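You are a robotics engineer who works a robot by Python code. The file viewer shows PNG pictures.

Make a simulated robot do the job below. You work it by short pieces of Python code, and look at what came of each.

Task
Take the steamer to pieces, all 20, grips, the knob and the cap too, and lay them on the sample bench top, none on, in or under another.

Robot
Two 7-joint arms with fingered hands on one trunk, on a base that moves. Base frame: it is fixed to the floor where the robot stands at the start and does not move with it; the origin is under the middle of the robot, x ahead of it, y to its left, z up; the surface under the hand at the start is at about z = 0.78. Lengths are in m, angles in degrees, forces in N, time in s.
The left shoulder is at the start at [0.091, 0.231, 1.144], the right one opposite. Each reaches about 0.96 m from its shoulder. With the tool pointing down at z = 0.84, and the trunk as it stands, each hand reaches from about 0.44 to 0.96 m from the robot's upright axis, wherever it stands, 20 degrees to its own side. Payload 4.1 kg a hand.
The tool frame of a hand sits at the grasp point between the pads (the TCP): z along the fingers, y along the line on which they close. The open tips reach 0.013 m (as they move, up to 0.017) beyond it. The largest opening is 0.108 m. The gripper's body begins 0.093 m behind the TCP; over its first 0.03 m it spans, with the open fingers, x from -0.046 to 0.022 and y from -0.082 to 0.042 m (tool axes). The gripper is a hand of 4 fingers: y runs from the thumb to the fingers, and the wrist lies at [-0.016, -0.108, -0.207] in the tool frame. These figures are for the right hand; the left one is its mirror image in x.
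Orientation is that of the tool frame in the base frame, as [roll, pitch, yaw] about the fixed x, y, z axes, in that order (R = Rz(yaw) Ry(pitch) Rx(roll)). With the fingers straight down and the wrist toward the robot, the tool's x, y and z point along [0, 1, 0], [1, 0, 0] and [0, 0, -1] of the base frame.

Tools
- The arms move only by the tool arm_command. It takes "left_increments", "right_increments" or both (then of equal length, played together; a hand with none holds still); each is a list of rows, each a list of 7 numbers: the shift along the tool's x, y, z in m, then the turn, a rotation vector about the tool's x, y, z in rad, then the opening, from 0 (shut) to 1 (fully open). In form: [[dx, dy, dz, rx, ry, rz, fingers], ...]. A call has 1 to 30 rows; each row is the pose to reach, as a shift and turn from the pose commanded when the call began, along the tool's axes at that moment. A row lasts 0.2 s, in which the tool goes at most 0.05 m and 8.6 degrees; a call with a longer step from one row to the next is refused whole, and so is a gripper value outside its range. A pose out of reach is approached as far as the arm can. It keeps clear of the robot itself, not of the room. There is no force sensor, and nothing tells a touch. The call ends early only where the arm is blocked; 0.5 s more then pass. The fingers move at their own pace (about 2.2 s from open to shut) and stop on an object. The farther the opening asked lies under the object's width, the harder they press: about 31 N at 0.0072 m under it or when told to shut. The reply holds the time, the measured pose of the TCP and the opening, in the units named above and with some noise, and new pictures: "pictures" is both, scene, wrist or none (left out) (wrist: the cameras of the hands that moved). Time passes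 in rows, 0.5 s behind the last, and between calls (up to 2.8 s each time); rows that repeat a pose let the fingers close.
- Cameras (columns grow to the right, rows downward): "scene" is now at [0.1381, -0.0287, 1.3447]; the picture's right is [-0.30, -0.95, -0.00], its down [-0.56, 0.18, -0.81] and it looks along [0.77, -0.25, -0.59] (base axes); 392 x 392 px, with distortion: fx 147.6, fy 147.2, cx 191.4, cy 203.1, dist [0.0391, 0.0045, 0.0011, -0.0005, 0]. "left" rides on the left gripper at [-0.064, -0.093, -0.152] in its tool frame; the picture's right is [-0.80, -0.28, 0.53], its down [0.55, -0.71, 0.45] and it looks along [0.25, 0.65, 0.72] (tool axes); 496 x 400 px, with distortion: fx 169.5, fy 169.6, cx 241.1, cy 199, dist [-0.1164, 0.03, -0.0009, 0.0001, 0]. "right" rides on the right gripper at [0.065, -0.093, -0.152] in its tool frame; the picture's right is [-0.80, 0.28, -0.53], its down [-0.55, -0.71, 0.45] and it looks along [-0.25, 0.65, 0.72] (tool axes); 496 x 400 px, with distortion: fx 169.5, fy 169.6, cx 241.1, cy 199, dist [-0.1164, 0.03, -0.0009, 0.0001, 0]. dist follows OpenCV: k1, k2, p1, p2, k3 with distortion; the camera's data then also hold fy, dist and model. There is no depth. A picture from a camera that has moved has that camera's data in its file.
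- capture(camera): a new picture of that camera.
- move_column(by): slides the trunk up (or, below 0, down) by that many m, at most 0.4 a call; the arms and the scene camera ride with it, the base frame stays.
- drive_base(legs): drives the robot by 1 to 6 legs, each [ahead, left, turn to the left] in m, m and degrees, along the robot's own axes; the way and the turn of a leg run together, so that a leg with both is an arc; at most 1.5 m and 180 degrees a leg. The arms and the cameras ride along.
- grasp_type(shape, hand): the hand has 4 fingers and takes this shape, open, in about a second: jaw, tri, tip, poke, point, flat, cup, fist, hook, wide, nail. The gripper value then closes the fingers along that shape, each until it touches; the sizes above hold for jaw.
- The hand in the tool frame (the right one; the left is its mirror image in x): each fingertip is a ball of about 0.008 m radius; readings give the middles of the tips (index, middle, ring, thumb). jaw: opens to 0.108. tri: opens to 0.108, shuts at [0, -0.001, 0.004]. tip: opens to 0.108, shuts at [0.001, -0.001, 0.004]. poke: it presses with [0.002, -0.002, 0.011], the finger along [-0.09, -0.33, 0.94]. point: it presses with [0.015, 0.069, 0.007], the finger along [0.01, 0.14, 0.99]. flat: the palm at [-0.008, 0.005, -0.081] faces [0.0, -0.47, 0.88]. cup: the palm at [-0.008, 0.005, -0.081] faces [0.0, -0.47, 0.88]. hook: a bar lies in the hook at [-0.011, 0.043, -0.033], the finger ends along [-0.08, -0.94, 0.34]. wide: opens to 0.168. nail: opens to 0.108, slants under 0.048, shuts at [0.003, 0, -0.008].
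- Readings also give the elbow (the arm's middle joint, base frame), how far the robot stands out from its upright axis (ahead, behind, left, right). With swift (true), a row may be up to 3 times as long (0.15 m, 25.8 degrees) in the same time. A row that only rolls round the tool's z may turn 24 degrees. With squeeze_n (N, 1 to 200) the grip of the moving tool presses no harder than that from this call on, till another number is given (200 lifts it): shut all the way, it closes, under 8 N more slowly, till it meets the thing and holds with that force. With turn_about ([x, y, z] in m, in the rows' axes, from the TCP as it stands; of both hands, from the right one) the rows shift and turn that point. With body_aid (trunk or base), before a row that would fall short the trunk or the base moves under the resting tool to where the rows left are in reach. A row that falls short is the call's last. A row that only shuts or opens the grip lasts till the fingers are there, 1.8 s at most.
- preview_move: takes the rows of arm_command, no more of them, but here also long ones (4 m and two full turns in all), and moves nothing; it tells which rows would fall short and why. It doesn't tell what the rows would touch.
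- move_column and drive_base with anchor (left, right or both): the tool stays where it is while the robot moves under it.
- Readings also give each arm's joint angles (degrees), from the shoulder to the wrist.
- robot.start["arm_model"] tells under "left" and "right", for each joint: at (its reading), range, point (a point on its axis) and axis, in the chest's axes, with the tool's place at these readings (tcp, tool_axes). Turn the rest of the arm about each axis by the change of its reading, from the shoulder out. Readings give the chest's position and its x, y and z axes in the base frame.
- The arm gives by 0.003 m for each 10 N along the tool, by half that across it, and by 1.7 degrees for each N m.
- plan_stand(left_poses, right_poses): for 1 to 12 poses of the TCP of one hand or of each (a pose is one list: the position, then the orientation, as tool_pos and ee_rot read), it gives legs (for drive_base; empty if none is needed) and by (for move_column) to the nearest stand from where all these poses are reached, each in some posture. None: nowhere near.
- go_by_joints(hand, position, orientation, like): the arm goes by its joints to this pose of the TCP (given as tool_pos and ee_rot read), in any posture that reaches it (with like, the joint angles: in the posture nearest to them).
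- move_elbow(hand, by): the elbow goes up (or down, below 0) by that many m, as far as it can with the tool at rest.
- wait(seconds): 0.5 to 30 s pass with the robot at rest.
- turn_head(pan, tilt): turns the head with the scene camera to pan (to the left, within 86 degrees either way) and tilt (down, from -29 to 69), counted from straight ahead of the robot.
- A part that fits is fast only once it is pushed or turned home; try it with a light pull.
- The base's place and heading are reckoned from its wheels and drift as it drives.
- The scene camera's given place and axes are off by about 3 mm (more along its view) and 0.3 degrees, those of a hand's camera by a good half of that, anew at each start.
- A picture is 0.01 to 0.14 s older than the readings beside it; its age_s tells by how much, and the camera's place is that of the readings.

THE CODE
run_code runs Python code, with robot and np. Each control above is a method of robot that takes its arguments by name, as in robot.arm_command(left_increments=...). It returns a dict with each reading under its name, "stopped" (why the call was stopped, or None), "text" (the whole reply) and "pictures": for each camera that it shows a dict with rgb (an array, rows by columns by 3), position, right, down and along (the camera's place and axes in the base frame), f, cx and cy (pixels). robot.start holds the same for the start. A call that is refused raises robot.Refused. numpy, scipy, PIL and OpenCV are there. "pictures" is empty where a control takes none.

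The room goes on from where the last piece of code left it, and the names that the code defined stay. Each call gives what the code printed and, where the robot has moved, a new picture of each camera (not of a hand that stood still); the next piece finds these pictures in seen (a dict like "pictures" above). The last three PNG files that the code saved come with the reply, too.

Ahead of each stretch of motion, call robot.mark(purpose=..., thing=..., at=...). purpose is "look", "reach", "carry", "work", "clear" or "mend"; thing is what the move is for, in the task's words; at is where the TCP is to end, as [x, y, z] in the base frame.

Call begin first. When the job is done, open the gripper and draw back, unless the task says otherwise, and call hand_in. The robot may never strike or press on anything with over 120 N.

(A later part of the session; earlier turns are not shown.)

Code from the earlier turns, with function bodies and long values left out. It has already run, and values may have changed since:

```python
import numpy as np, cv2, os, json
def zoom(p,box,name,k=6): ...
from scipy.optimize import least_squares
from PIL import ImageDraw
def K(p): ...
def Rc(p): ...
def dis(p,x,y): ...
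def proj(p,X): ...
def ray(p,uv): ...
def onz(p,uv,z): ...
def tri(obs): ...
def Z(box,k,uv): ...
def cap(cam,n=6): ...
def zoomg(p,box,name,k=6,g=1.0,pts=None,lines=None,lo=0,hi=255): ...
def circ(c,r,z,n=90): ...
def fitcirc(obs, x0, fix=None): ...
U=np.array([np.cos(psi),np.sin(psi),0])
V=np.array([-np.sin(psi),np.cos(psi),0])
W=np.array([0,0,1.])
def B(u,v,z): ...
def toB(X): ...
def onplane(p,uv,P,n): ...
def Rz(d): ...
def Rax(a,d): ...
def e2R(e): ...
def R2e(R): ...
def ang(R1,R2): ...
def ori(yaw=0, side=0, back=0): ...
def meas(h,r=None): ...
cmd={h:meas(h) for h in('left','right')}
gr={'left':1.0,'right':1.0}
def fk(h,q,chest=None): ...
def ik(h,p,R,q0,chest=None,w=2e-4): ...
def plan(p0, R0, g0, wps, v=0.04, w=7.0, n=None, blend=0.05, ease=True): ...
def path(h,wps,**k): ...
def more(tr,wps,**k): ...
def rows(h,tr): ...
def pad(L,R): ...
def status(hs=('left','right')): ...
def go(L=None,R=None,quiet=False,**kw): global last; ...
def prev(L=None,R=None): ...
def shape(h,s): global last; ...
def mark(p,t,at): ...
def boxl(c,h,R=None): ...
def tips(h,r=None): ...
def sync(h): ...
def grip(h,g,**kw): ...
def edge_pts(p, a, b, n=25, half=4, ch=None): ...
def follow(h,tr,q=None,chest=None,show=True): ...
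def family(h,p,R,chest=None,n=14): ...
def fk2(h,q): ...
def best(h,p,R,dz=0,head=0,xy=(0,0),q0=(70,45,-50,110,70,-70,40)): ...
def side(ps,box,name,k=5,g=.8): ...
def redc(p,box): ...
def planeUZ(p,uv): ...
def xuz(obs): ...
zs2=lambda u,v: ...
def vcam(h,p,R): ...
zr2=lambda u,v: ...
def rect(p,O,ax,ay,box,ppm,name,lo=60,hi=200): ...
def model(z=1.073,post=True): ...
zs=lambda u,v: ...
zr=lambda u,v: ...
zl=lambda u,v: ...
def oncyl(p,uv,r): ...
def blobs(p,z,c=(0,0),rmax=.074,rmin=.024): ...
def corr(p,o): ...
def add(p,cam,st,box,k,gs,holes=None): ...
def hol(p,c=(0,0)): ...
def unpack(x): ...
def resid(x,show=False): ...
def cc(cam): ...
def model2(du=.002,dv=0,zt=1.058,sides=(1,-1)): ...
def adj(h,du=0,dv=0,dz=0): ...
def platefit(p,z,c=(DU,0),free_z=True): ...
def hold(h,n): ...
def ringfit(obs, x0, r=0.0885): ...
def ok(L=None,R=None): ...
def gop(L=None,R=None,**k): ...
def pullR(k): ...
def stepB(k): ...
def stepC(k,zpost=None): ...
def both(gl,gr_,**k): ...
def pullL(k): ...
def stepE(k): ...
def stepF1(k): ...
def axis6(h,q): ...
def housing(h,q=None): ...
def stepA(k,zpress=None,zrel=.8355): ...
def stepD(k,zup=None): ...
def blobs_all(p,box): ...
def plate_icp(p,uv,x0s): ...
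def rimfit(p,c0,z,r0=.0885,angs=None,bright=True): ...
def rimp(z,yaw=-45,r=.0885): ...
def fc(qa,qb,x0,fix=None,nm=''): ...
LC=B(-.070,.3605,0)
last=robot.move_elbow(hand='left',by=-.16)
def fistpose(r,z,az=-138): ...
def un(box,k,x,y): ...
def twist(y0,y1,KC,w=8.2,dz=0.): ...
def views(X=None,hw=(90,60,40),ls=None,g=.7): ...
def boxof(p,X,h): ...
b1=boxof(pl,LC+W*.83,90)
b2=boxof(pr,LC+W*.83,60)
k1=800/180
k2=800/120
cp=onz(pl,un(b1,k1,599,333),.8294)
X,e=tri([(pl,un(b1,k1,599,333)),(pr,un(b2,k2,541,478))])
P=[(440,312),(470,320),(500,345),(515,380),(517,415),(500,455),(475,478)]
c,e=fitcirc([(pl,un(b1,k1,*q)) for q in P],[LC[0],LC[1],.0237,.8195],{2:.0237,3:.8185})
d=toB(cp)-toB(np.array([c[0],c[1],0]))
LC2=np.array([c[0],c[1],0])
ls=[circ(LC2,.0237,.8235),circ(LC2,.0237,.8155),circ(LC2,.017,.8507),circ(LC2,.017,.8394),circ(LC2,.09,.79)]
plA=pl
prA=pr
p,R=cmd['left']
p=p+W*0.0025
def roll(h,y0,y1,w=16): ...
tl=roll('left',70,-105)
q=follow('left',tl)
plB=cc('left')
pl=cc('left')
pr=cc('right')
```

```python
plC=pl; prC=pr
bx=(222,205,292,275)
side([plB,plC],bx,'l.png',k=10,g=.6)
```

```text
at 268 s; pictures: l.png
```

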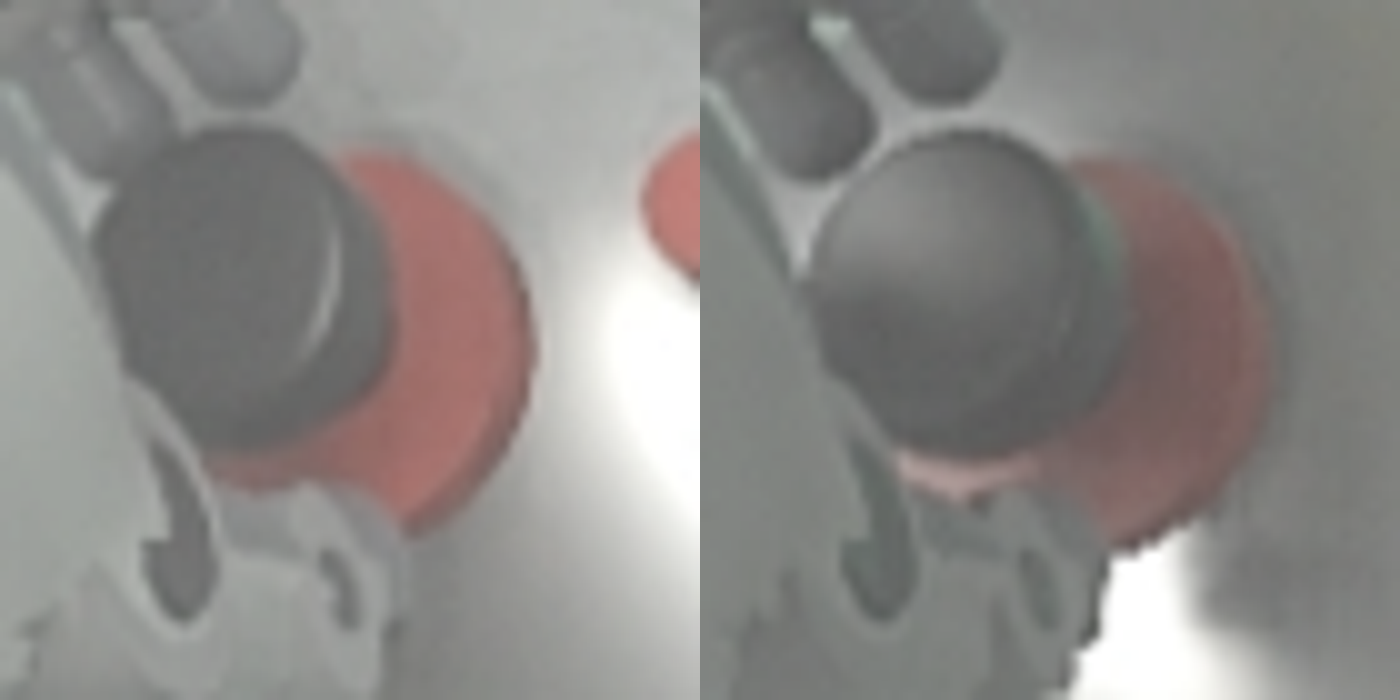

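```python
o=[(plB,un(bx,10,*q)) for q in [(95,245),(130,180),(190,135),(250,127),(300,148),(335,220),(338,280),(310,350),(260,400)]]
o+=[(plC,un(bx,10,*q)) for q in [(108,300),(140,200),(200,145),(265,130),(330,160),(370,240),(365,310),(330,370)]]
c,e=fitcirc(o,[LC2[0],LC2[1],.015,.85]); print('knob top',toB(np.array([c[0],c[1],c[3]])),c[2],e)
kc=c.copy()
o=[(plB,un(bx,10,*q)) for q in [(370,150),(430,170),(490,230),(520,300),(515,380),(470,450),(420,505)]]
o+=[(plC,un(bx,10,*q)) for q in [(400,157),(460,175),(520,240),(548,320),(540,400),(495,470)]]
c,e=fitcirc(o,[LC2[0],LC2[1],.023,.82]); print('disc top',toB(np.array([c[0],c[1],c[3]])),c[2],e)
LC=np.array([(c[0]+kc[0])/2,(c[1]+kc[1])/2,0]); print(toB(LC))
```

```text
knob top [-0.0684  0.3611  0.8519] 0.016903829182254946 [-1.2 -0.1  0.7  0.8  0.8 -0.   0.1 -0.3 -0.8 -1.5 -0.   0.8  0.9  0.4  0.2  0.1 -0.7]
disc top [-0.0681  0.3611  0.8257] 0.024946042022989934 [-0.2 -0.3 -0.1  0.9  1.  -0.8 -1.  -0.   0.2  0.1  0.6  0.5 -1. ]
[-0.0682  0.3611  0.    ]
at 268 s; pictures: none, as the robot has not moved
```

```python
ck=np.array([0.0015,0,0])
KC=LC+W*0.8465
p=KC-ori(-105)@ck
go(L=[(p,ori(-105),0.36)],quiet=True)
grip('left',0.0)
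print(last['left_fingertips'])
KC=LC+W*0.8435
tl=[(KC-ori(-105)@ck,ori(-105),0.)]+twist(-105,68,KC)
mark('work','knob',tl[-1][0])
gop(tl)
print(last['left_fingertips'])
pl=cc('left'); pr=cc('right'); plD=pl; prD=pr
side([plA,plD],(212,195,322,285),'l.png',k=6,g=.6)
side([prA,prD],(185,110,255,170),'r.png',k=10,g=.6)
```

```text
t 269.5
left B [-0.0703  0.3606  0.8481] err mm [-0.7 -0.9  1.6] rot [-0.1 -0.3  0. ] w 0.0288 q [80.5, 71.8, -90.9, 109.5, 129.2, -50.9, -70.9] elb [-0.2753  0.6481  1.2082]
[[-0.0107, 0.0229, 0.0038], [0.0107, 0.023, 0.0047], [0.0269, -0.007, -0.0676], [0.0006, -0.0195, 0.0021]]
t 274.8
left B [-0.0652  0.3582  0.8466] err mm [ 1.6 -2.4  3.1] rot [-0.2 -0.2 -0.1] w 0.0279 q [75.0, 56.4, -87.8, 130.4, 62.7, -109.3, 158.6] elb [-0.2163  0.5881  1.1362]
[[-0.0086, 0.0227, 0.004], [0.0095, 0.0227, 0.003], [0.0268, -0.0042, -0.0712], [0.0006, -0.0195, 0.0021]]
at 275 s; pictures: scene, left, l.png, r.png
```

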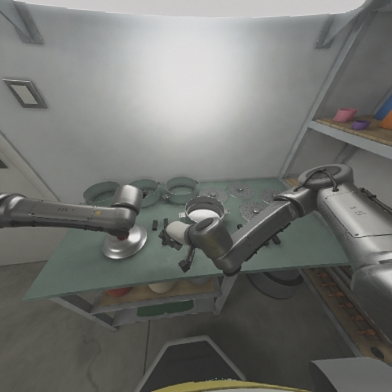

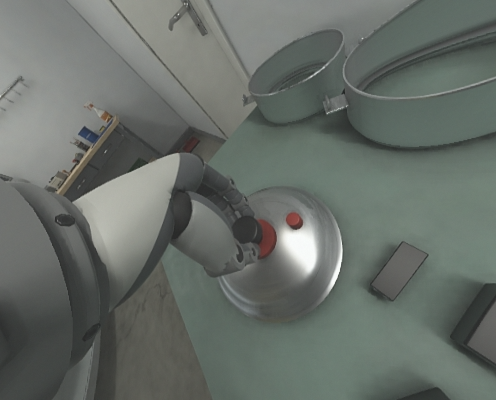

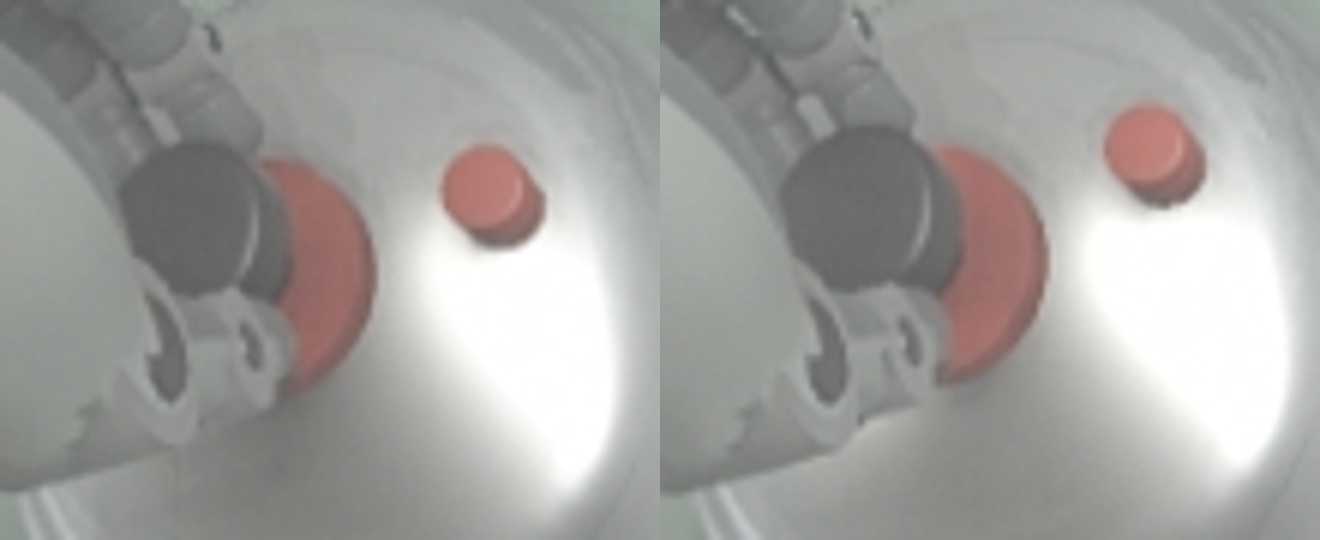

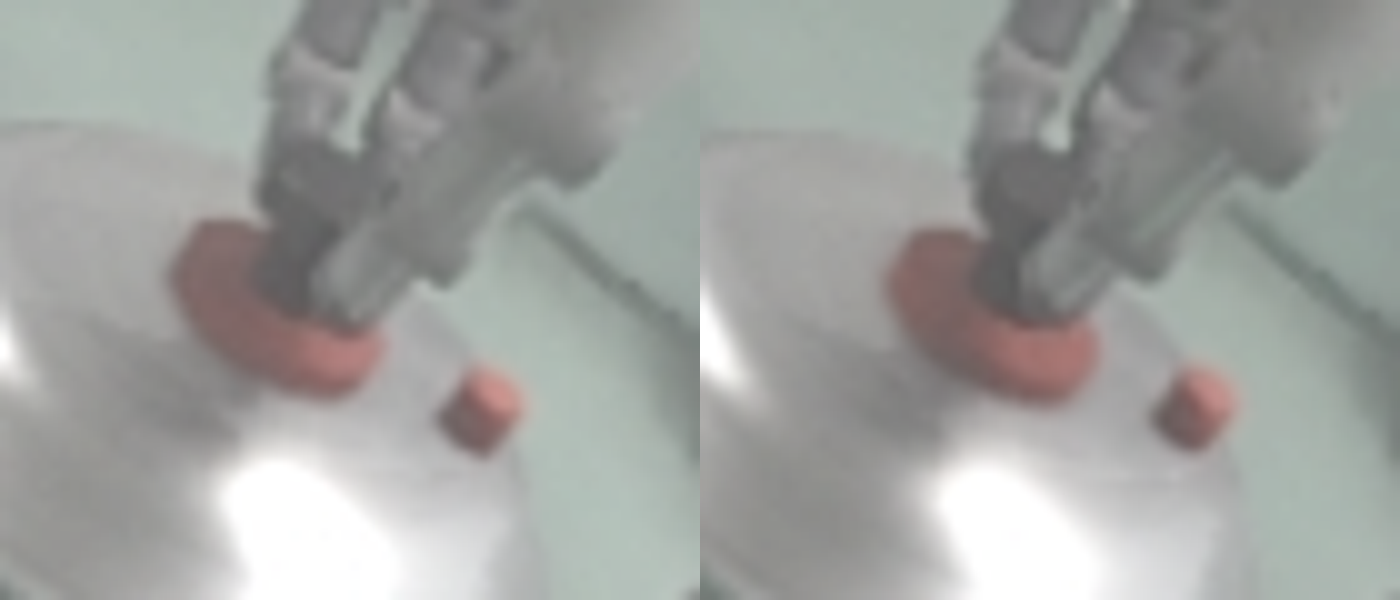

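```python
from scipy import ndimage as ndi
def edges(p,c0):
    a=p['rgb'].astype(float); red=(a[...,0]-a[...,1])/(a[...,0]+a[...,1]+1)
    inn=[];out=[]
    for th in np.radians(np.arange(-45,31,5)):
        r=np.arange(5,40,.1); x=c0[0]+r*np.cos(th); y=c0[1]+r*np.sin(th)
        f=ndi.map_coordinates(a[...,0]-a[...,1],[y,x],order=1); m=f.max(); i=np.where(f>m/2)[0]
        i0=i[0]; j=i0
        while j+1<len(f) and f[j+1]>m/2: j+=1
        inn.append((x[i0],y[i0])); out.append((x[j],y[j]))
    return inn,out
def rise(p):
    c0=np.array(proj(p,meas('left')[0]*0+p['position']*0+LC+W*.8394)).ravel()
    c0=np.array([247.,236.])
    inn,out=edges(p,c0)
    c,e=fitcirc([(p,q) for q in out],[LC[0],LC[1],.024,.8165],{2:.024,3:.8165})
    k,e2=fitcirc([(p,q) for q in inn],[c[0],c[1],.017,.84],{0:c[0],1:c[1],2:.017})
    return toB(np.array([c[0],c[1],k[3]])),np.abs(e).mean().round(2),np.abs(e2).mean().round(2)
for nm,p in (('A',plA),('B',plB),('C',plC),('D',plD),('D2',cc('left')),('D3',cc('left'))): print(nm,rise(p))
```

```text
A (array([-0.0666,  0.3631,  0.8343]), np.float64(0.39), np.float64(0.53))
B (array([-0.0676,  0.3637,  0.8347]), np.float64(0.49), np.float64(0.63))
C (array([-0.0698,  0.3595,  0.8345]), np.float64(0.66), np.float64(0.35))
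D (array([-0.0639,  0.3618,  0.8357]), np.float64(0.33), np.float64(0.57))
D2 (array([-0.0639,  0.3618,  0.8357]), np.float64(0.34), np.float64(0.58))
D3 (array([-0.0638,  0.3619,  0.8356]), np.float64(0.35), np.float64(0.6))
at 275 s; pictures: none, as the robot has not moved
```

```python
p,R=cmd['left']
mark('work','knob',p+W*0.008)
go(L=path('left',[(p+W*0.008,None,None)],n=2))
pl=cc('left'); pr=cc('right'); print(rise(pl))
side([plD,pl],(212,195,322,285),'l.png',k=6,g=.6)
side([prD,pr],(160,105,255,190),'r.png',k=7,g=.6)
```

```text
t 275.7
left B [-0.0672  0.3589  0.8517] err mm [-0.4 -1.6  0.2] rot [-0.2  0.3 -0.1] w 0.0279 q [76.7, 56.6, -89.8, 130.5, 63.6, -107.8, 159.3] elb [-0.2122  0.5841  1.1508]
(array([-0.0666,  0.3633,  0.8359]), np.float64(0.48), np.float64(0.61))
at 276 s; pictures: scene, left, l.png, r.png
```

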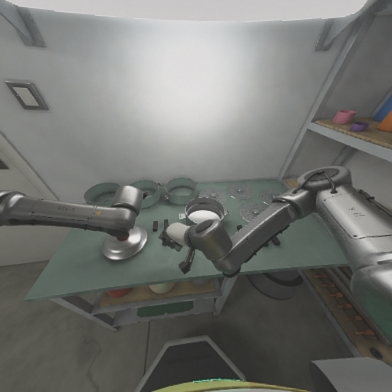

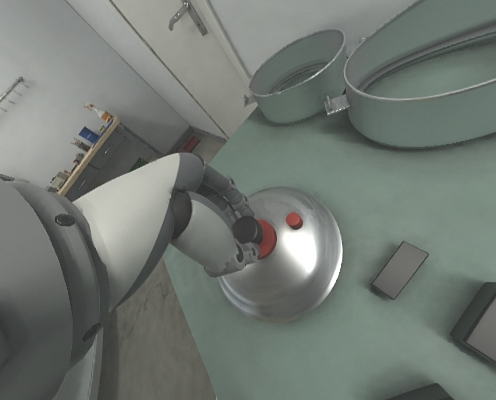

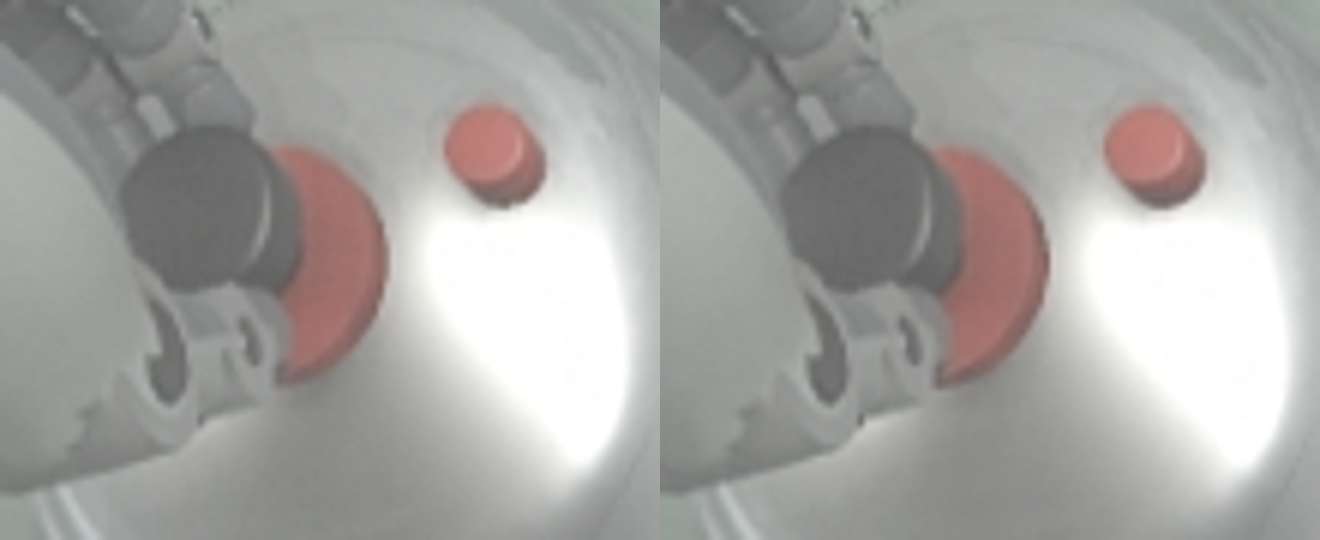

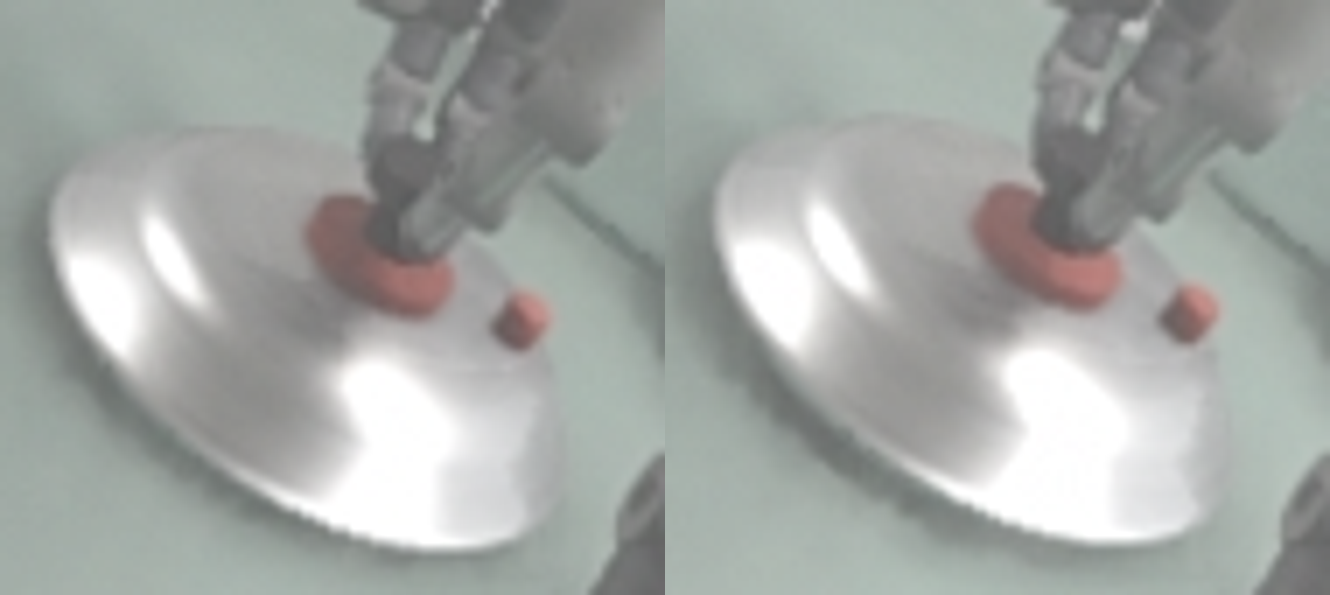

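```python
p,R=cmd['left']; p=p-W*0.0052
mark('work','knob',p)
go(L=path('left',[(p,None,None)],n=2),quiet=True)
grip('left',0.42)
plE=cc('left'); print(rise(plE))
mark('reach','knob',p)
go(L=roll('left',68,-105,14))
plF=cc('left'); print(rise(plF))
side([plE,plF],(222,205,292,275),'l.png',k=10,g=.6)
```

```text
t 278.0
left B [-0.0674  0.3578  0.8477] err mm [-0.6 -2.8  1.4] rot [-0.2  0.2 -0.1] w 0.0478 q [76.2, 56.3, -90.1, 130.1, 62.9, -107.5, 159.3] elb [-0.2134  0.5844  1.1457]
(array([-0.0657,  0.3621,  0.8351]), np.float64(0.31), np.float64(0.66))
t 281.9
left B [-0.0656  0.3614  0.8476] err mm [1.3 0.8 1.3] rot [-0.1  0.  -0. ] w 0.0478 q [83.7, 71.1, -94.7, 108.1, 132.3, -50.2, -73.1] elb [-0.2707  0.644   1.2164]
(array([-0.0658,  0.3595,  0.8366]), np.float64(0.56), np.float64(0.63))
at 282 s; pictures: scene, left, l.png
```

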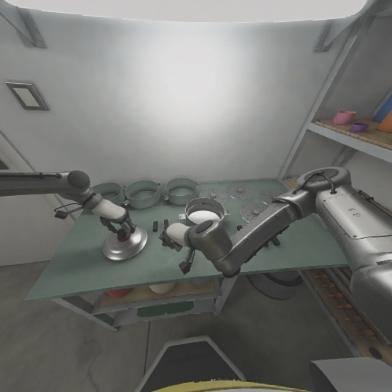

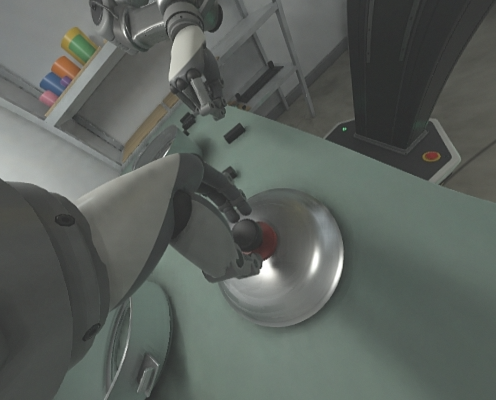

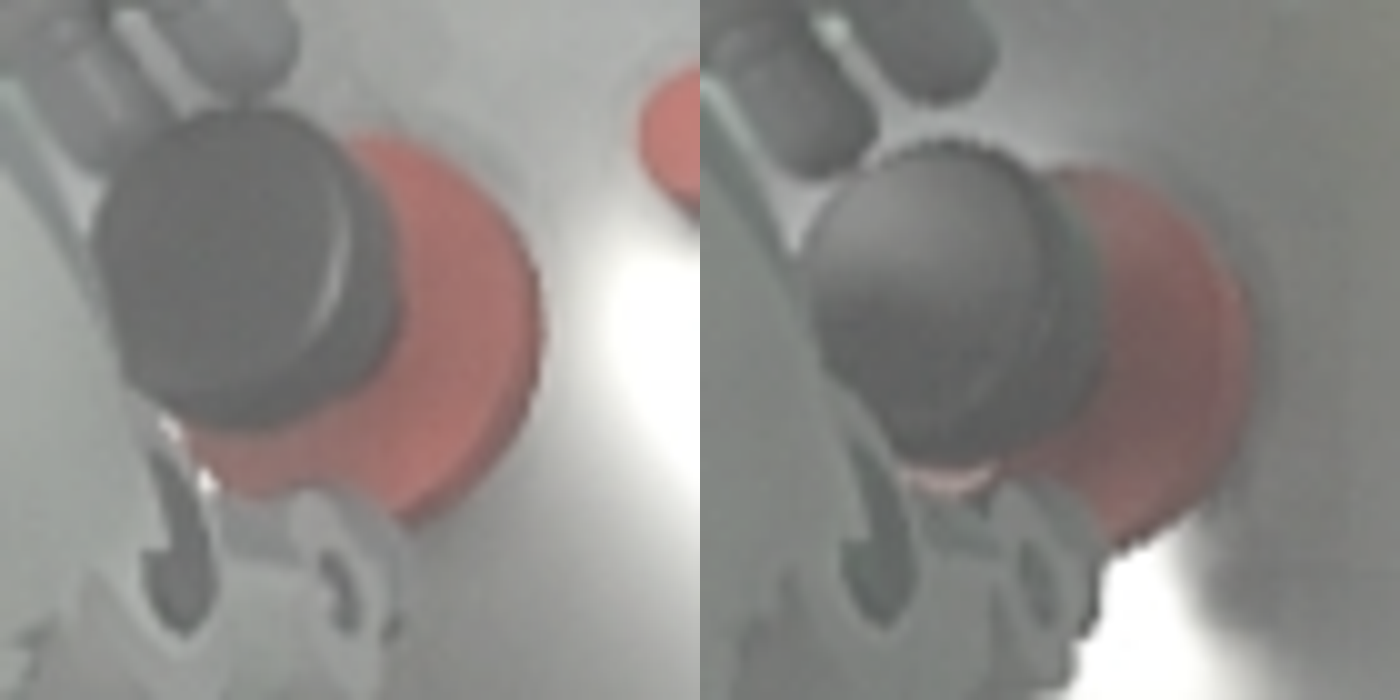

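```python
grip('left',0.0)
print(last['left_fingertips'])
ck=np.array([0.0003,0.0008,0])
p,R=cmd['left']; KC=p+R@ck-W*0.003
tl=[(KC-ori(-105)@ck,ori(-105),0.)]+twist(-105,68,KC,dz=0.0008)
mark('work','knob',tl[-1][0])
gop(tl)
print(last['left_fingertips'])
pl=cc('left'); pr=cc('right'); plG=pl; prG=pr
print(rise(pl))
side([plA,plD,plG],(222,195,302,275),'l.png',k=6,g=.6)
side([prA,prD,prG],(195,115,245,165),'r.png',k=10,g=.6)
```

```text
t 283.6
left B [-0.0652  0.3613  0.8478] err mm [1.6 0.7 1.5] rot [0.1 0.2 0.2] w 0.0268 q [83.8, 71.0, -94.8, 108.1, 132.2, -50.1, -72.8] elb [-0.2696  0.639   1.2168]
[[-0.0098, 0.0201, 0.0039], [0.0088, 0.0207, 0.0041], [0.0269, -0.0066, -0.0646], [0.001, -0.0236, 0.0035]]
t 289.0
left B [-0.067   0.3573  0.8489] err mm [-0.2 -1.5  4.8] rot [-0.2  0.  -0.2] w 0.0245 q [76.2, 56.5, -89.2, 130.5, 63.2, -108.3, 159.1] elb [-0.2143  0.5845  1.1444]
[[-0.0097, 0.0195, 0.0041], [0.0088, 0.0202, 0.0033], [0.0277, -0.0044, -0.0716], [0.001, -0.0236, 0.0035]]
(array([-0.0657,  0.3591,  0.8355]), np.float64(0.5), np.float64(0.52))
at 289 s; pictures: scene, left, l.png, r.png
```

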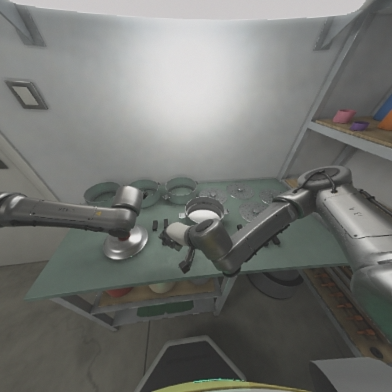

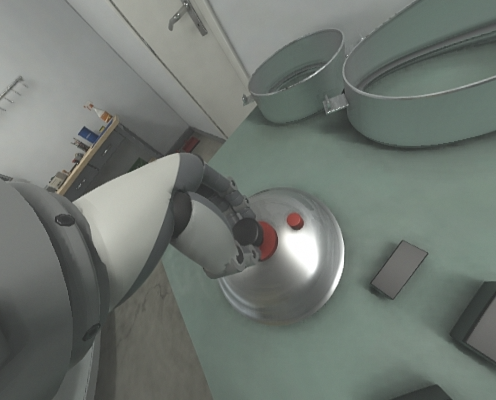

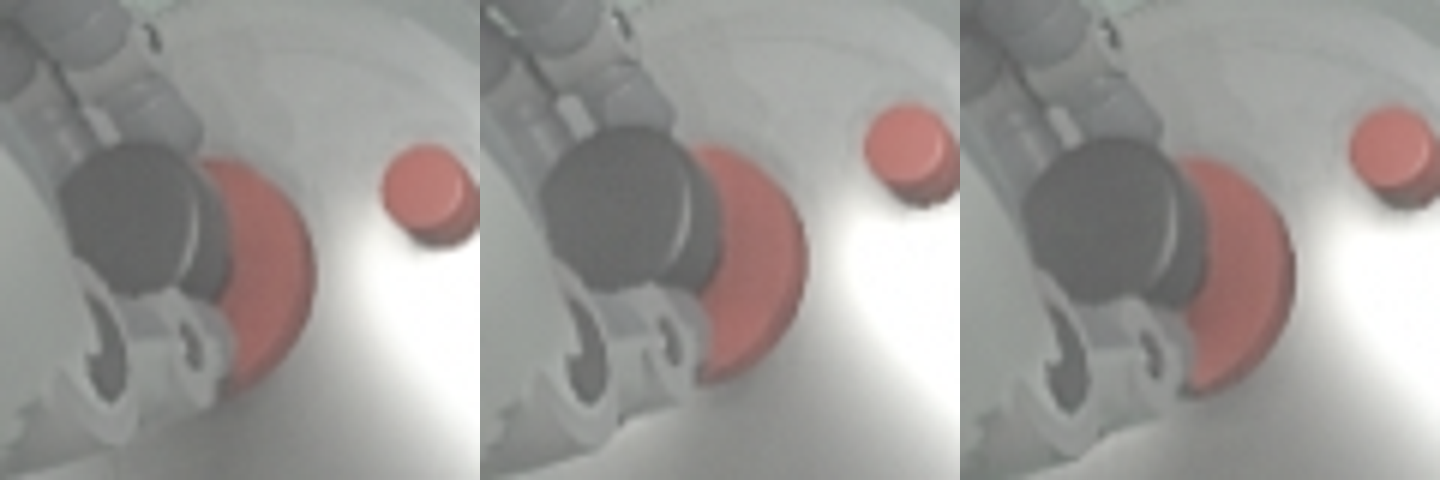

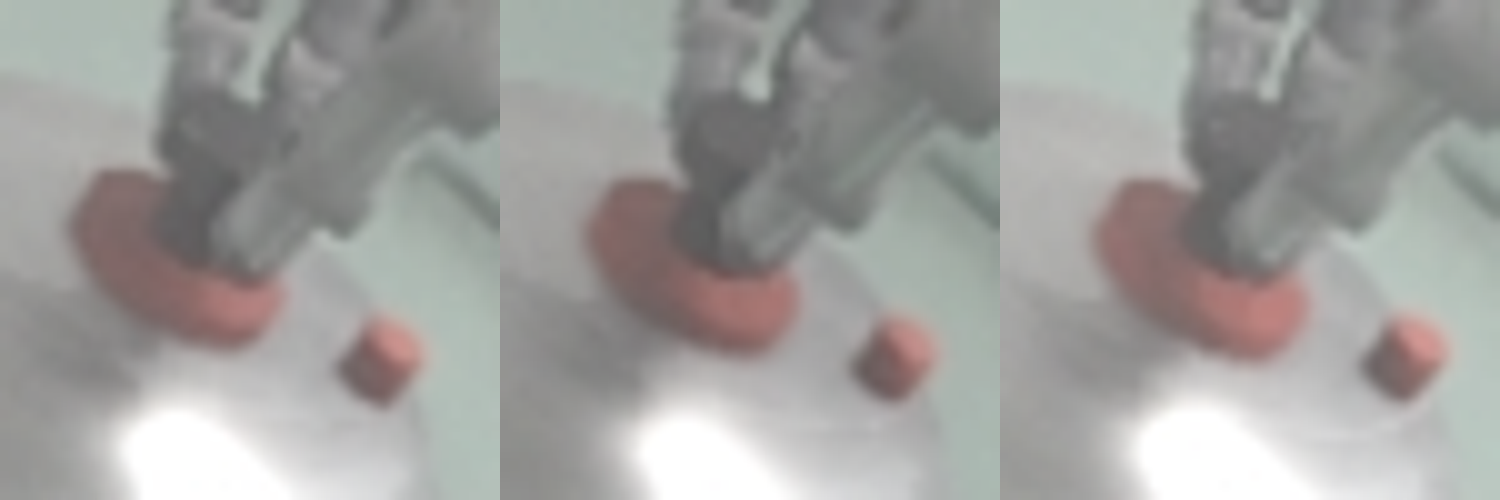

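```python
p,R=cmd['left']
mark('work','knob',p+W*0.009)
go(L=path('left',[(p+W*0.009,None,None)],n=2))
pl=cc('left'); pr=cc('right'); print(rise(pl))
side([plG,pl],(212,195,322,285),'l.png',k=6,g=.6)
side([prG,pr],(160,105,255,190),'r.png',k=7,g=.6)
```

```text
t 289.9
left B [-0.0679  0.3572  0.8525] err mm [-1.1 -1.6 -0.6] rot [-0.2  0.3 -0.2] w 0.0246 q [77.2, 56.5, -90.3, 130.6, 63.7, -107.4, 159.6] elb [-0.2118  0.5858  1.1533]
(array([-0.0676,  0.36  ,  0.8363]), np.float64(0.64), np.float64(0.61))
at 290 s; pictures: scene, left, l.png, r.png
```

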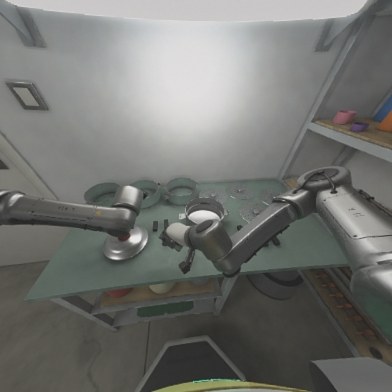

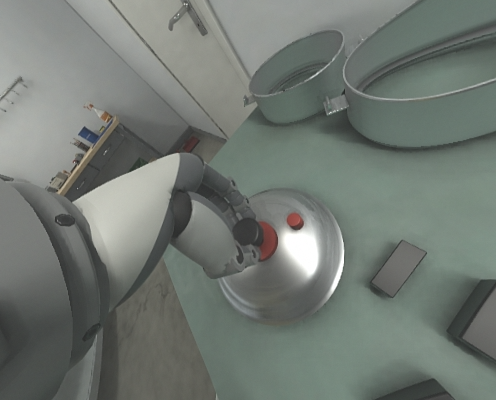

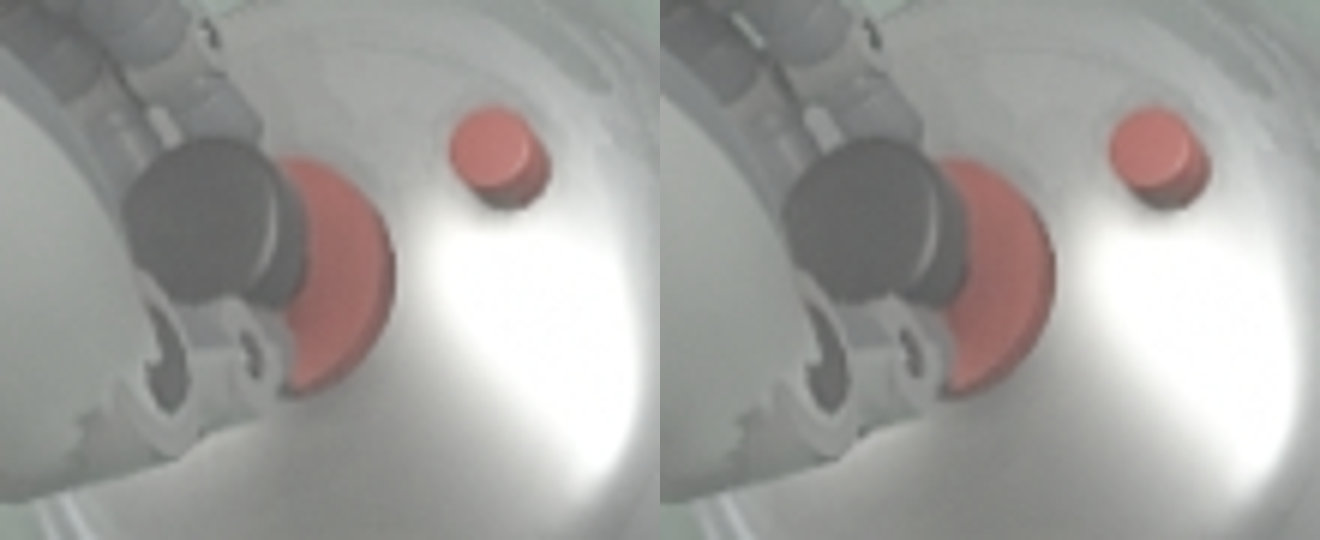

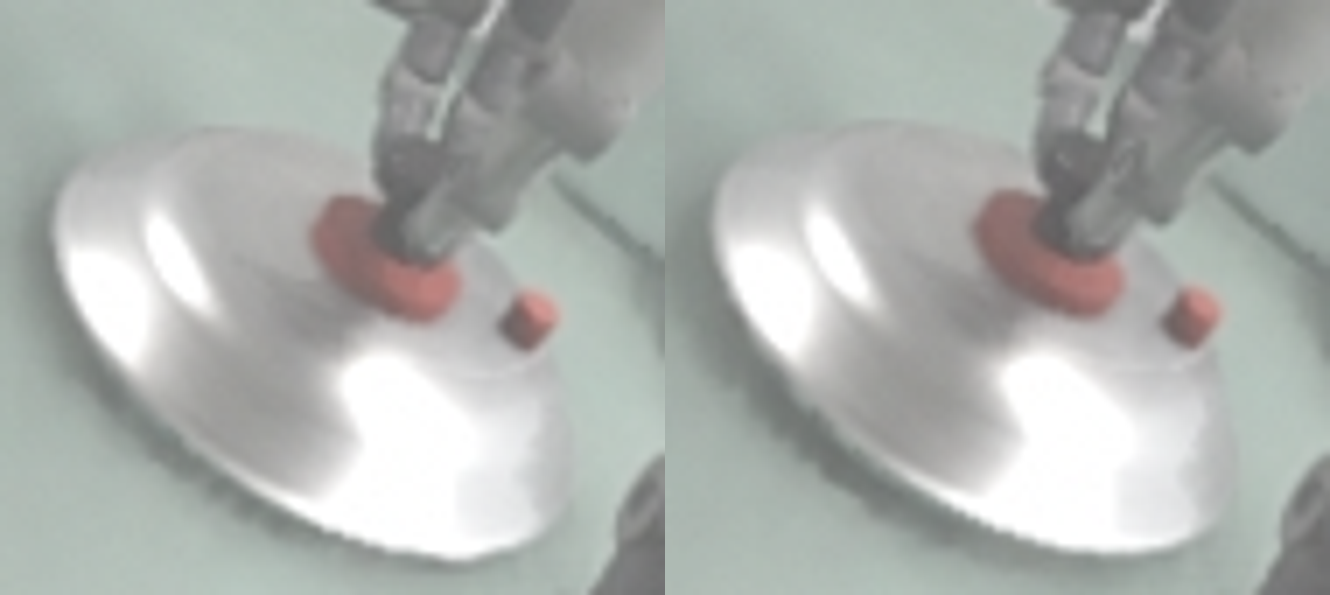

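```python
plH=pl; prH=pr
names=[k for k,v in globals().items() if isinstance(v,dict) and 'rgb' in v and 'position' in v]
for k in names:
    p=globals()[k]; d=toB(p['position'])-np.array([-.068,.361,.84])
    if np.linalg.norm(d)<0.3: print(k,toB(p['position']),p['rgb'].shape)
def sub_edge(img,c0,th,r0,r1,sign):
    r=np.arange(r0,r1,.05); x=c0[0]+r*np.cos(th); y=c0[1]+r*np.sin(th)
    f=ndi.map_coordinates(img,[y,x],order=3); g=np.gradient(f)*sign if sign else f
    i=np.argmax(g); 
    if sign:
        w=np.clip(g-0.4*g[i],0,None); w[np.abs(r-r[i])>2]=0; rr=(w*r).sum()/w.sum()
    else: rr=r[i]
    return (c0[0]+rr*np.cos(th),c0[1]+rr*np.sin(th))
def rise2(p,dbg=None):
    a=ndi.gaussian_filter(p['rgb'].astype(float),(.5,.5,0)); G=a[...,1]; RG=a[...,0]-a[...,1]; Rr=a[...,0]
    c=rise(p)[0]; X=B(c[0],c[1],0)
    cd=np.array(proj(p,X+W*.8195)).ravel()
    out=[sub_edge(RG,cd,t,14,28,-1) for t in np.radians(np.arange(-85,56,5))]
    c,e=fitcirc([(p,q) for q in out],[X[0],X[1],.0237,.82],{2:.0237,3:.82})
    X=np.array([c[0],c[1],0]); ckk=np.array(proj(p,X+W*.84)).ravel(); ct=np.array(proj(p,X+W*.851)).ravel()
    inn=[sub_edge(RG,ckk,t,8,20,1) for t in np.radians(np.arange(-45,6,5))]
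    k,e2=fitcirc([(p,q) for q in inn],[c[0],c[1],.017,.84],{0:c[0],1:c[1],2:.017})
    hi=[sub_edge(G,ct,t,9,14.5,0) for t in np.radians(np.arange(-10,41,5))]
    k2,e3=fitcirc([(p,q) for q in hi],[c[0],c[1],.0155,.85],{0:c[0],1:c[1],2:.0155})
    if dbg:
        bx=(222,205,292,275); im=zoomg(p,bx,dbg,k=10,g=.6); d=ImageDraw.Draw(im)
        for q in out+inn+hi:
            x,y=(q[0]+.5-bx[0])*10,(q[1]+.5-bx[1])*10; d.ellipse((x-2,y-2,x+2,y+2),fill=(255,255,0))
        im.save(dbg)
    return np.round(toB(X)[:2],4),round(k[3],4),round(k2[3],4),np.abs(e).mean().round(2),np.abs(e2).mean().round(2),np.abs(e3).mean().round(2)
for nm in 'ABCDEFGH': print(nm,rise2(globals()['pl'+nm],'l.png' if nm=='G' else None))
```

```text
pl [-0.0437  0.2495  1.004 ] (400, 496, 3)
pl2 [-0.1801  0.3821  1.0024] (400, 496, 3)
pa [-0.1739  0.3985  0.9987] (400, 496, 3)
pb [-0.1328  0.27    0.9973] (400, 496, 3)
Llid [-0.0934  0.1736  0.947 ] (400, 496, 3)
Llid2 [-0.1873  0.1482  0.9473] (400, 496, 3)
pl0 [-0.1746  0.4058  0.9955] (400, 496, 3)
pr0 [-0.2571  0.2787  0.9335] (400, 496, 3)
pl1 [-0.1801  0.3821  1.0024] (400, 496, 3)
pr1 [-0.2569  0.2801  0.933 ] (400, 496, 3)
pr2 [-0.2569  0.2801  0.933 ] (400, 496, 3)
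plA [-0.0381  0.2536  0.9959] (400, 496, 3)
plB [-0.0396  0.2521  0.9989] (400, 496, 3)
plC [-0.1052  0.4633  0.9965] (400, 496, 3)
plD [-0.042   0.2504  0.9987] (400, 496, 3)
plE [-0.043   0.2513  0.9972] (400, 496, 3)
plF [-0.1028  0.4645  0.9981] (400, 496, 3)
plG [-0.0425  0.2491  0.9998] (400, 496, 3)
plH [-0.0437  0.2495  1.004 ] (400, 496, 3)
A (array([-0.0657,  0.3609]), np.float64(0.8407), np.float64(0.851), np.float64(0.77), np.float64(0.21), np.float64(0.24))
B (array([-0.0667,  0.3619]), np.float64(0.841), np.float64(0.8508), np.float64(0.98), np.float64(0.19), np.float64(0.28))
C (array([-0.0705,  0.3615]), np.float64(0.8423), np.float64(0.8564), np.float64(0.62), np.float64(0.1), np.float64(1.37))
D (array([-0.0632,  0.3595]), np.float64(0.8424), np.float64(0.8526), np.float64(0.74), np.float64(0.11), np.float64(0.19))
E (array([-0.0648,  0.3604]), np.float64(0.8416), np.float64(0.8516), np.float64(0.81), np.float64(0.15), np.float64(0.25))
F (array([-0.0665,  0.3614]), np.float64(0.8433), np.float64(0.8577), np.float64(0.59), np.float64(0.12), np.float64(0.34))
G (array([-0.0652,  0.3568]), np.float64(0.8419), np.float64(0.8523), np.float64(0.89), np.float64(0.08), np.float64(0.23))
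H (array([-0.0671,  0.3577]), np.float64(0.8431), np.float64(0.8537), np.float64(0.81), np.float64(0.13), np.float64(0.23))
at 290 s; pictures: l.png
```

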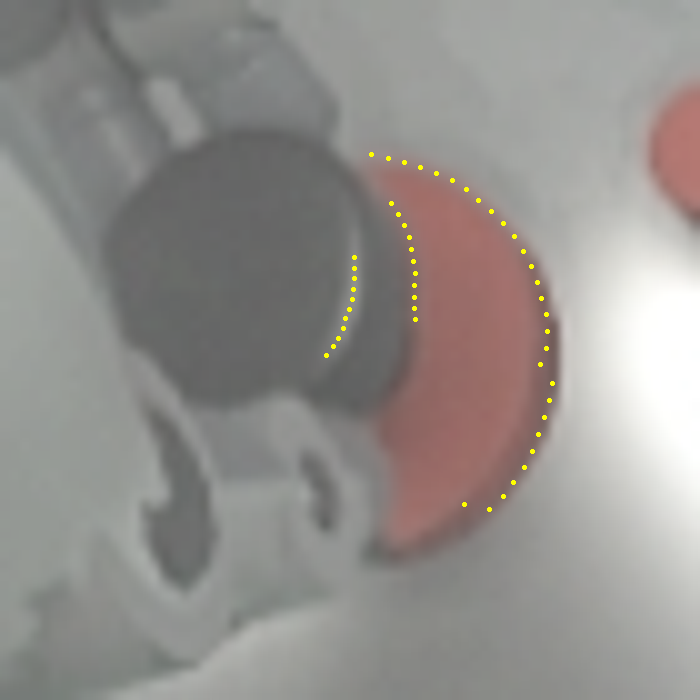

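```python
def cross(img,c0,th,r0,r1,lev,sign):
    r=np.arange(r0,r1,.02); f=ndi.map_coordinates(img,[c0[1]+r*np.sin(th),c0[0]+r*np.cos(th)],order=1)
    m=f.max(); i=np.argmax(f); s=f>m*lev
    while 0<i<len(f)-1 and s[i]: i+=sign
    return (c0[0]+r[i]*np.cos(th),c0[1]+r[i]*np.sin(th))
def rise3(p,dbg=None,a0=-85,a1=56):
    a=p['rgb'].astype(float); lin=(a/255)**2.2
    ch=(a[...,0]-a[...,1])/(a[...,0]+a[...,1]+1); ch=np.clip(ch,0,np.percentile(ch[ch>.1],30))
    m=ndi.label(ch>.1)[0]; 
    X=B(-.067,.36,0)
    for it in range(2):
        cd=np.array(proj(p,X+W*.8195)).ravel()
        out=[cross(ch,cd,t,15,30,.5,1) for t in np.radians(np.arange(a0,a1,3))]
        # silhouette = union of the top and bottom circles
        def f(v):
            o=[]
            for q in out:
                o.append(min(np.hypot(*(onz(p,q,z)-np.array([v[0],v[1],0]))[:2])-.0232 for z in (.8165,.8245)))
            return o
        r=least_squares(f,X[:2],loss='soft_l1',f_scale=.0005); X=np.array([*r.x,0])
    ckk=np.array(proj(p,X+W*.84)).ravel()
    inn=[cross(ch,ckk,t,8,19,.5,-1) for t in np.radians(np.arange(-40,6,3))]
    k,e2=fitcirc([(p,q) for q in inn],[X[0],X[1],.017,.84],{0:X[0],1:X[1],2:.017})
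    if dbg:
        bx=(222,205,292,275); im=zoomg(p,bx,dbg,k=10,g=.6); d=ImageDraw.Draw(im)
        for q in out+inn:
            x,y=(q[0]+.5-bx[0])*10,(q[1]+.5-bx[1])*10; d.ellipse((x-2,y-2,x+2,y+2),fill=(255,255,0))
        im.save(dbg)
    return np.round(toB(X)[:2],4),round(k[3],4),round(np.abs(r.fun).mean()*1000,2),np.abs(e2).mean().round(2)
for nm in ['pa','pb']+['pl'+x for x in 'ABCDEFGH']:
    try: print(nm,rise3(globals()[nm],{'plG':'l.png','pa':'r.png','pb':'s.png'}.get(nm)))
    except Exception as ex: print(nm,ex)
```

```text
pa (array([-0.0692,  0.3603]), np.float64(0.8418), np.float64(0.78), np.float64(0.12))
pb (array([-0.0683,  0.3606]), np.float64(0.8415), np.float64(0.42), np.float64(0.1))
plA (array([-0.0655,  0.3611]), np.float64(0.8433), np.float64(0.61), np.float64(0.38))
plB (array([-0.0666,  0.3614]), np.float64(0.844), np.float64(0.89), np.float64(0.31))
plC (array([-0.0701,  0.361 ]), np.float64(0.8401), np.float64(0.53), np.float64(0.21))
plD (array([-0.063 ,  0.3598]), np.float64(0.8446), np.float64(0.42), np.float64(0.39))
plE (array([-0.0647,  0.3602]), np.float64(0.8447), np.float64(0.53), np.float64(0.33))
plF (array([-0.0663,  0.3609]), np.float64(0.8422), np.float64(0.92), np.float64(0.1))
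plG (array([-0.0649,  0.357 ]), np.float64(0.8446), np.float64(1.63), np.float64(0.39))
plH (array([-0.0668,  0.3584]), np.float64(0.845), np.float64(1.38), np.float64(0.32))
at 290 s; pictures: r.png, s.png, l.png
```

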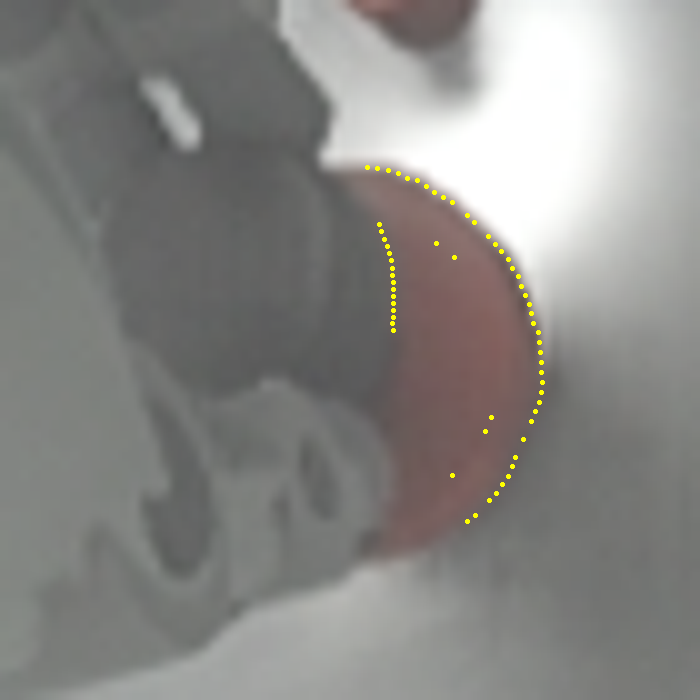

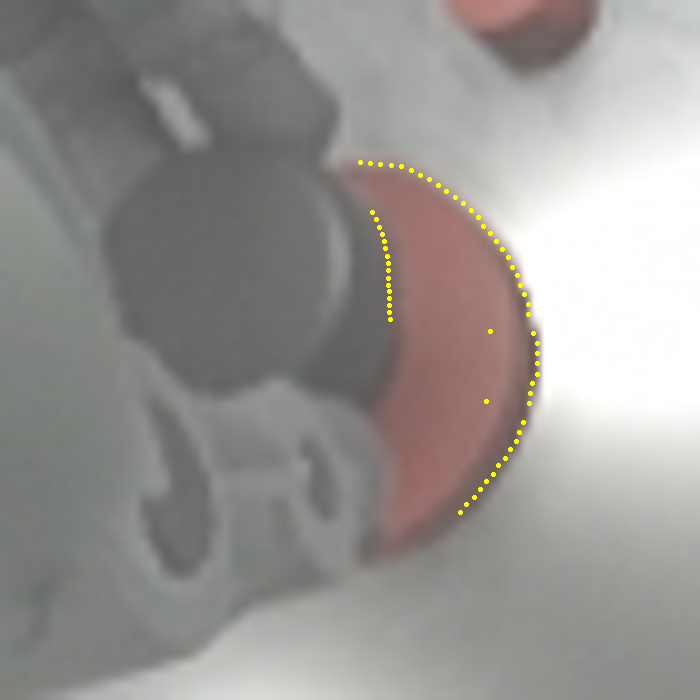

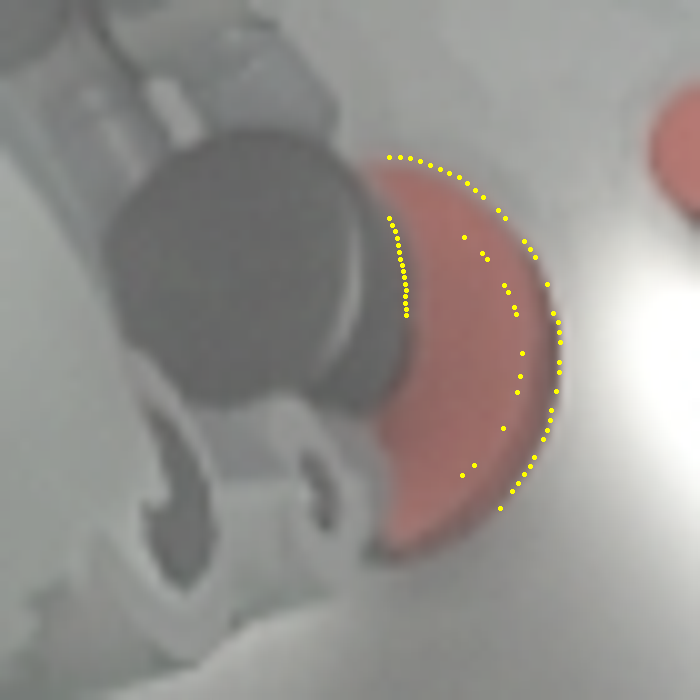

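```python
p,R=cmd['left']; p=p-W*0.005
mark('work','knob',p)
go(L=path('left',[(p,None,None)],n=2),quiet=True)
grip('left',0.42)
plI=cc('left'); print(rise3(plI))
mark('reach','lid',LC+W*.82)
shape('right','point'); gr['right']=1.0
print(last['right_fingertips'], last['right_width'])
```

```text
t 292.3
left B [-0.0651  0.3577  0.849 ] err mm [ 1.7 -1.2  0.9] rot [-0.3  0.1 -0.2] w 0.0459 q [76.8, 56.2, -90.6, 130.1, 63.2, -107.2, 159.4] elb [-0.2101  0.5802  1.1523]
(array([-0.065 ,  0.3554]), np.float64(0.8446), np.float64(0.45), np.float64(0.65))
point 0.0002 [[0.015, 0.0709, -0.0024], [-0.0109, -0.007, -0.0592], [-0.0271, -0.0098, -0.0629], [0.0111, 0.0347, -0.0288]]
[[0.015, 0.0709, -0.0024], [-0.0109, -0.007, -0.0592], [-0.0271, -0.0098, -0.0629], [0.0111, 0.0347, -0.0288]] 0.0002
at 294 s; pictures: scene, left
```

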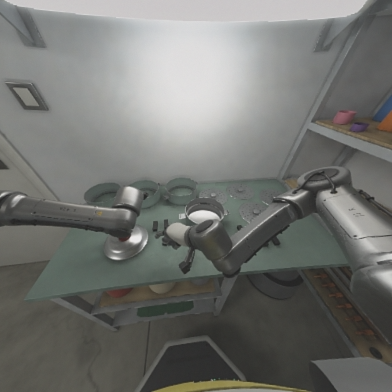

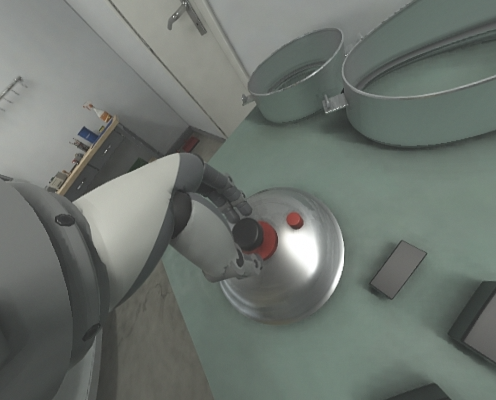

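```python
gr['right']=0.
LC=B(-0.066,0.356,0)
tipP=np.array([0.015,0.0709,-0.0024]); RP=ori(42,0,2)
def pointpose(r,z,az=-138,R=None):
    R=RP if R is None else R
    return LC+r*(U*np.cos(np.radians(az))+V*np.sin(np.radians(az)))+W*z-R@tipP
tl=roll('left',68,-62,14)
pg=LC+W*0.8465
tl[-1]=(pg,tl[-1][1],0.42)
print(len(tl),ang(tl[-2][1],tl[-1][1]))
trr=hold('right',5)
trr=more(trr,[(pointpose(0.065,0.85),RP,None),(pointpose(0.038,0.830),RP,None)],v=0.03,blend=0.03)
print(len(trr)); 
for i in range(len(trr)): print(i,toB(trr[i][0]+trr[i][1]@tipP), round(68-ang(tl[min(i,len(tl)-1)][1],ori(68)),0))
follow('right',trr)
ok(tl,trr)
```

```text
11 5.388601036269427
12
0 [-0.1285  0.2076  0.8747] 61.0
1 [-0.1285  0.2076  0.8747] 49.0
2 [-0.1285  0.2076  0.8747] 36.0
3 [-0.1285  0.2076  0.8747] 22.0
4 [-0.1285  0.2076  0.8747] 9.0
5 [-0.1267  0.2202  0.8717] -5.0
6 [-0.1236  0.2429  0.8664] -18.0
7 [-0.1202  0.268   0.8605] -32.0
8 [-0.1169  0.2931  0.8546] -45.0
9 [-0.11    0.3148  0.8458] -57.0
10 [-0.0995  0.3258  0.8353] -62.0
11 [-0.0942  0.3306  0.83  ] -62.0
[ 81.  24. -97. 120.  29. -65.  89.] maxerr 0.0 elb [-0.15 -0.14  1.1 ] wr [-0.19  0.21  0.99]
at 294 s; pictures: scene
```

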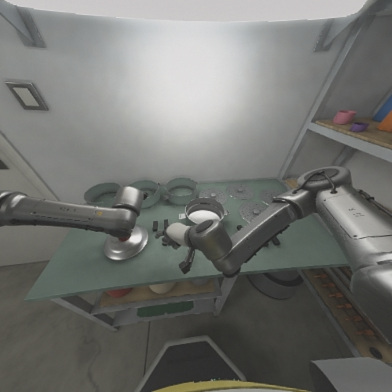

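```python
trr=hold('right',1)+trr
mark('reach','lid',trr[-1][0])
go(tl,trr)
print([toB(x) for x in tips('right')])
pl=cc('left'); pr=cc('right'); ps=cc('scene')
ls=[circ(LC,.0237,.8245),circ(LC,.017,.853),circ(LC,.09,.79)]
views(hw=(80,70,40),ls=ls)
```

```text
t 297.8
left B [-0.0665  0.3542  0.847 ] err mm [-0.5 -1.8  0.5] rot [-0.1 -0.   0.1] w 0.0459 q [102.4, 73.9, -134.0, 125.5, 61.4, -6.3, 24.5] elb [-0.291   0.6382  1.2835]
right B [-0.1388  0.274   0.826 ] err mm [-2.   1.9  0.9] rot [-0.1  0.2  0. ] w 0.1039 q [81.2, 23.5, -97.2, 120.6, 29.4, -66.2, 89.5] elb [-0.1474 -0.1436  1.104 ]
[array([-0.0986,  0.3302,  0.8286]), array([-0.1376,  0.2597,  0.8866]), array([-0.1301,  0.2451,  0.8917]), array([-0.1212,  0.3038,  0.8553])]
at 298 s; pictures: scene, right, left, l.png, r.png, s.png
```

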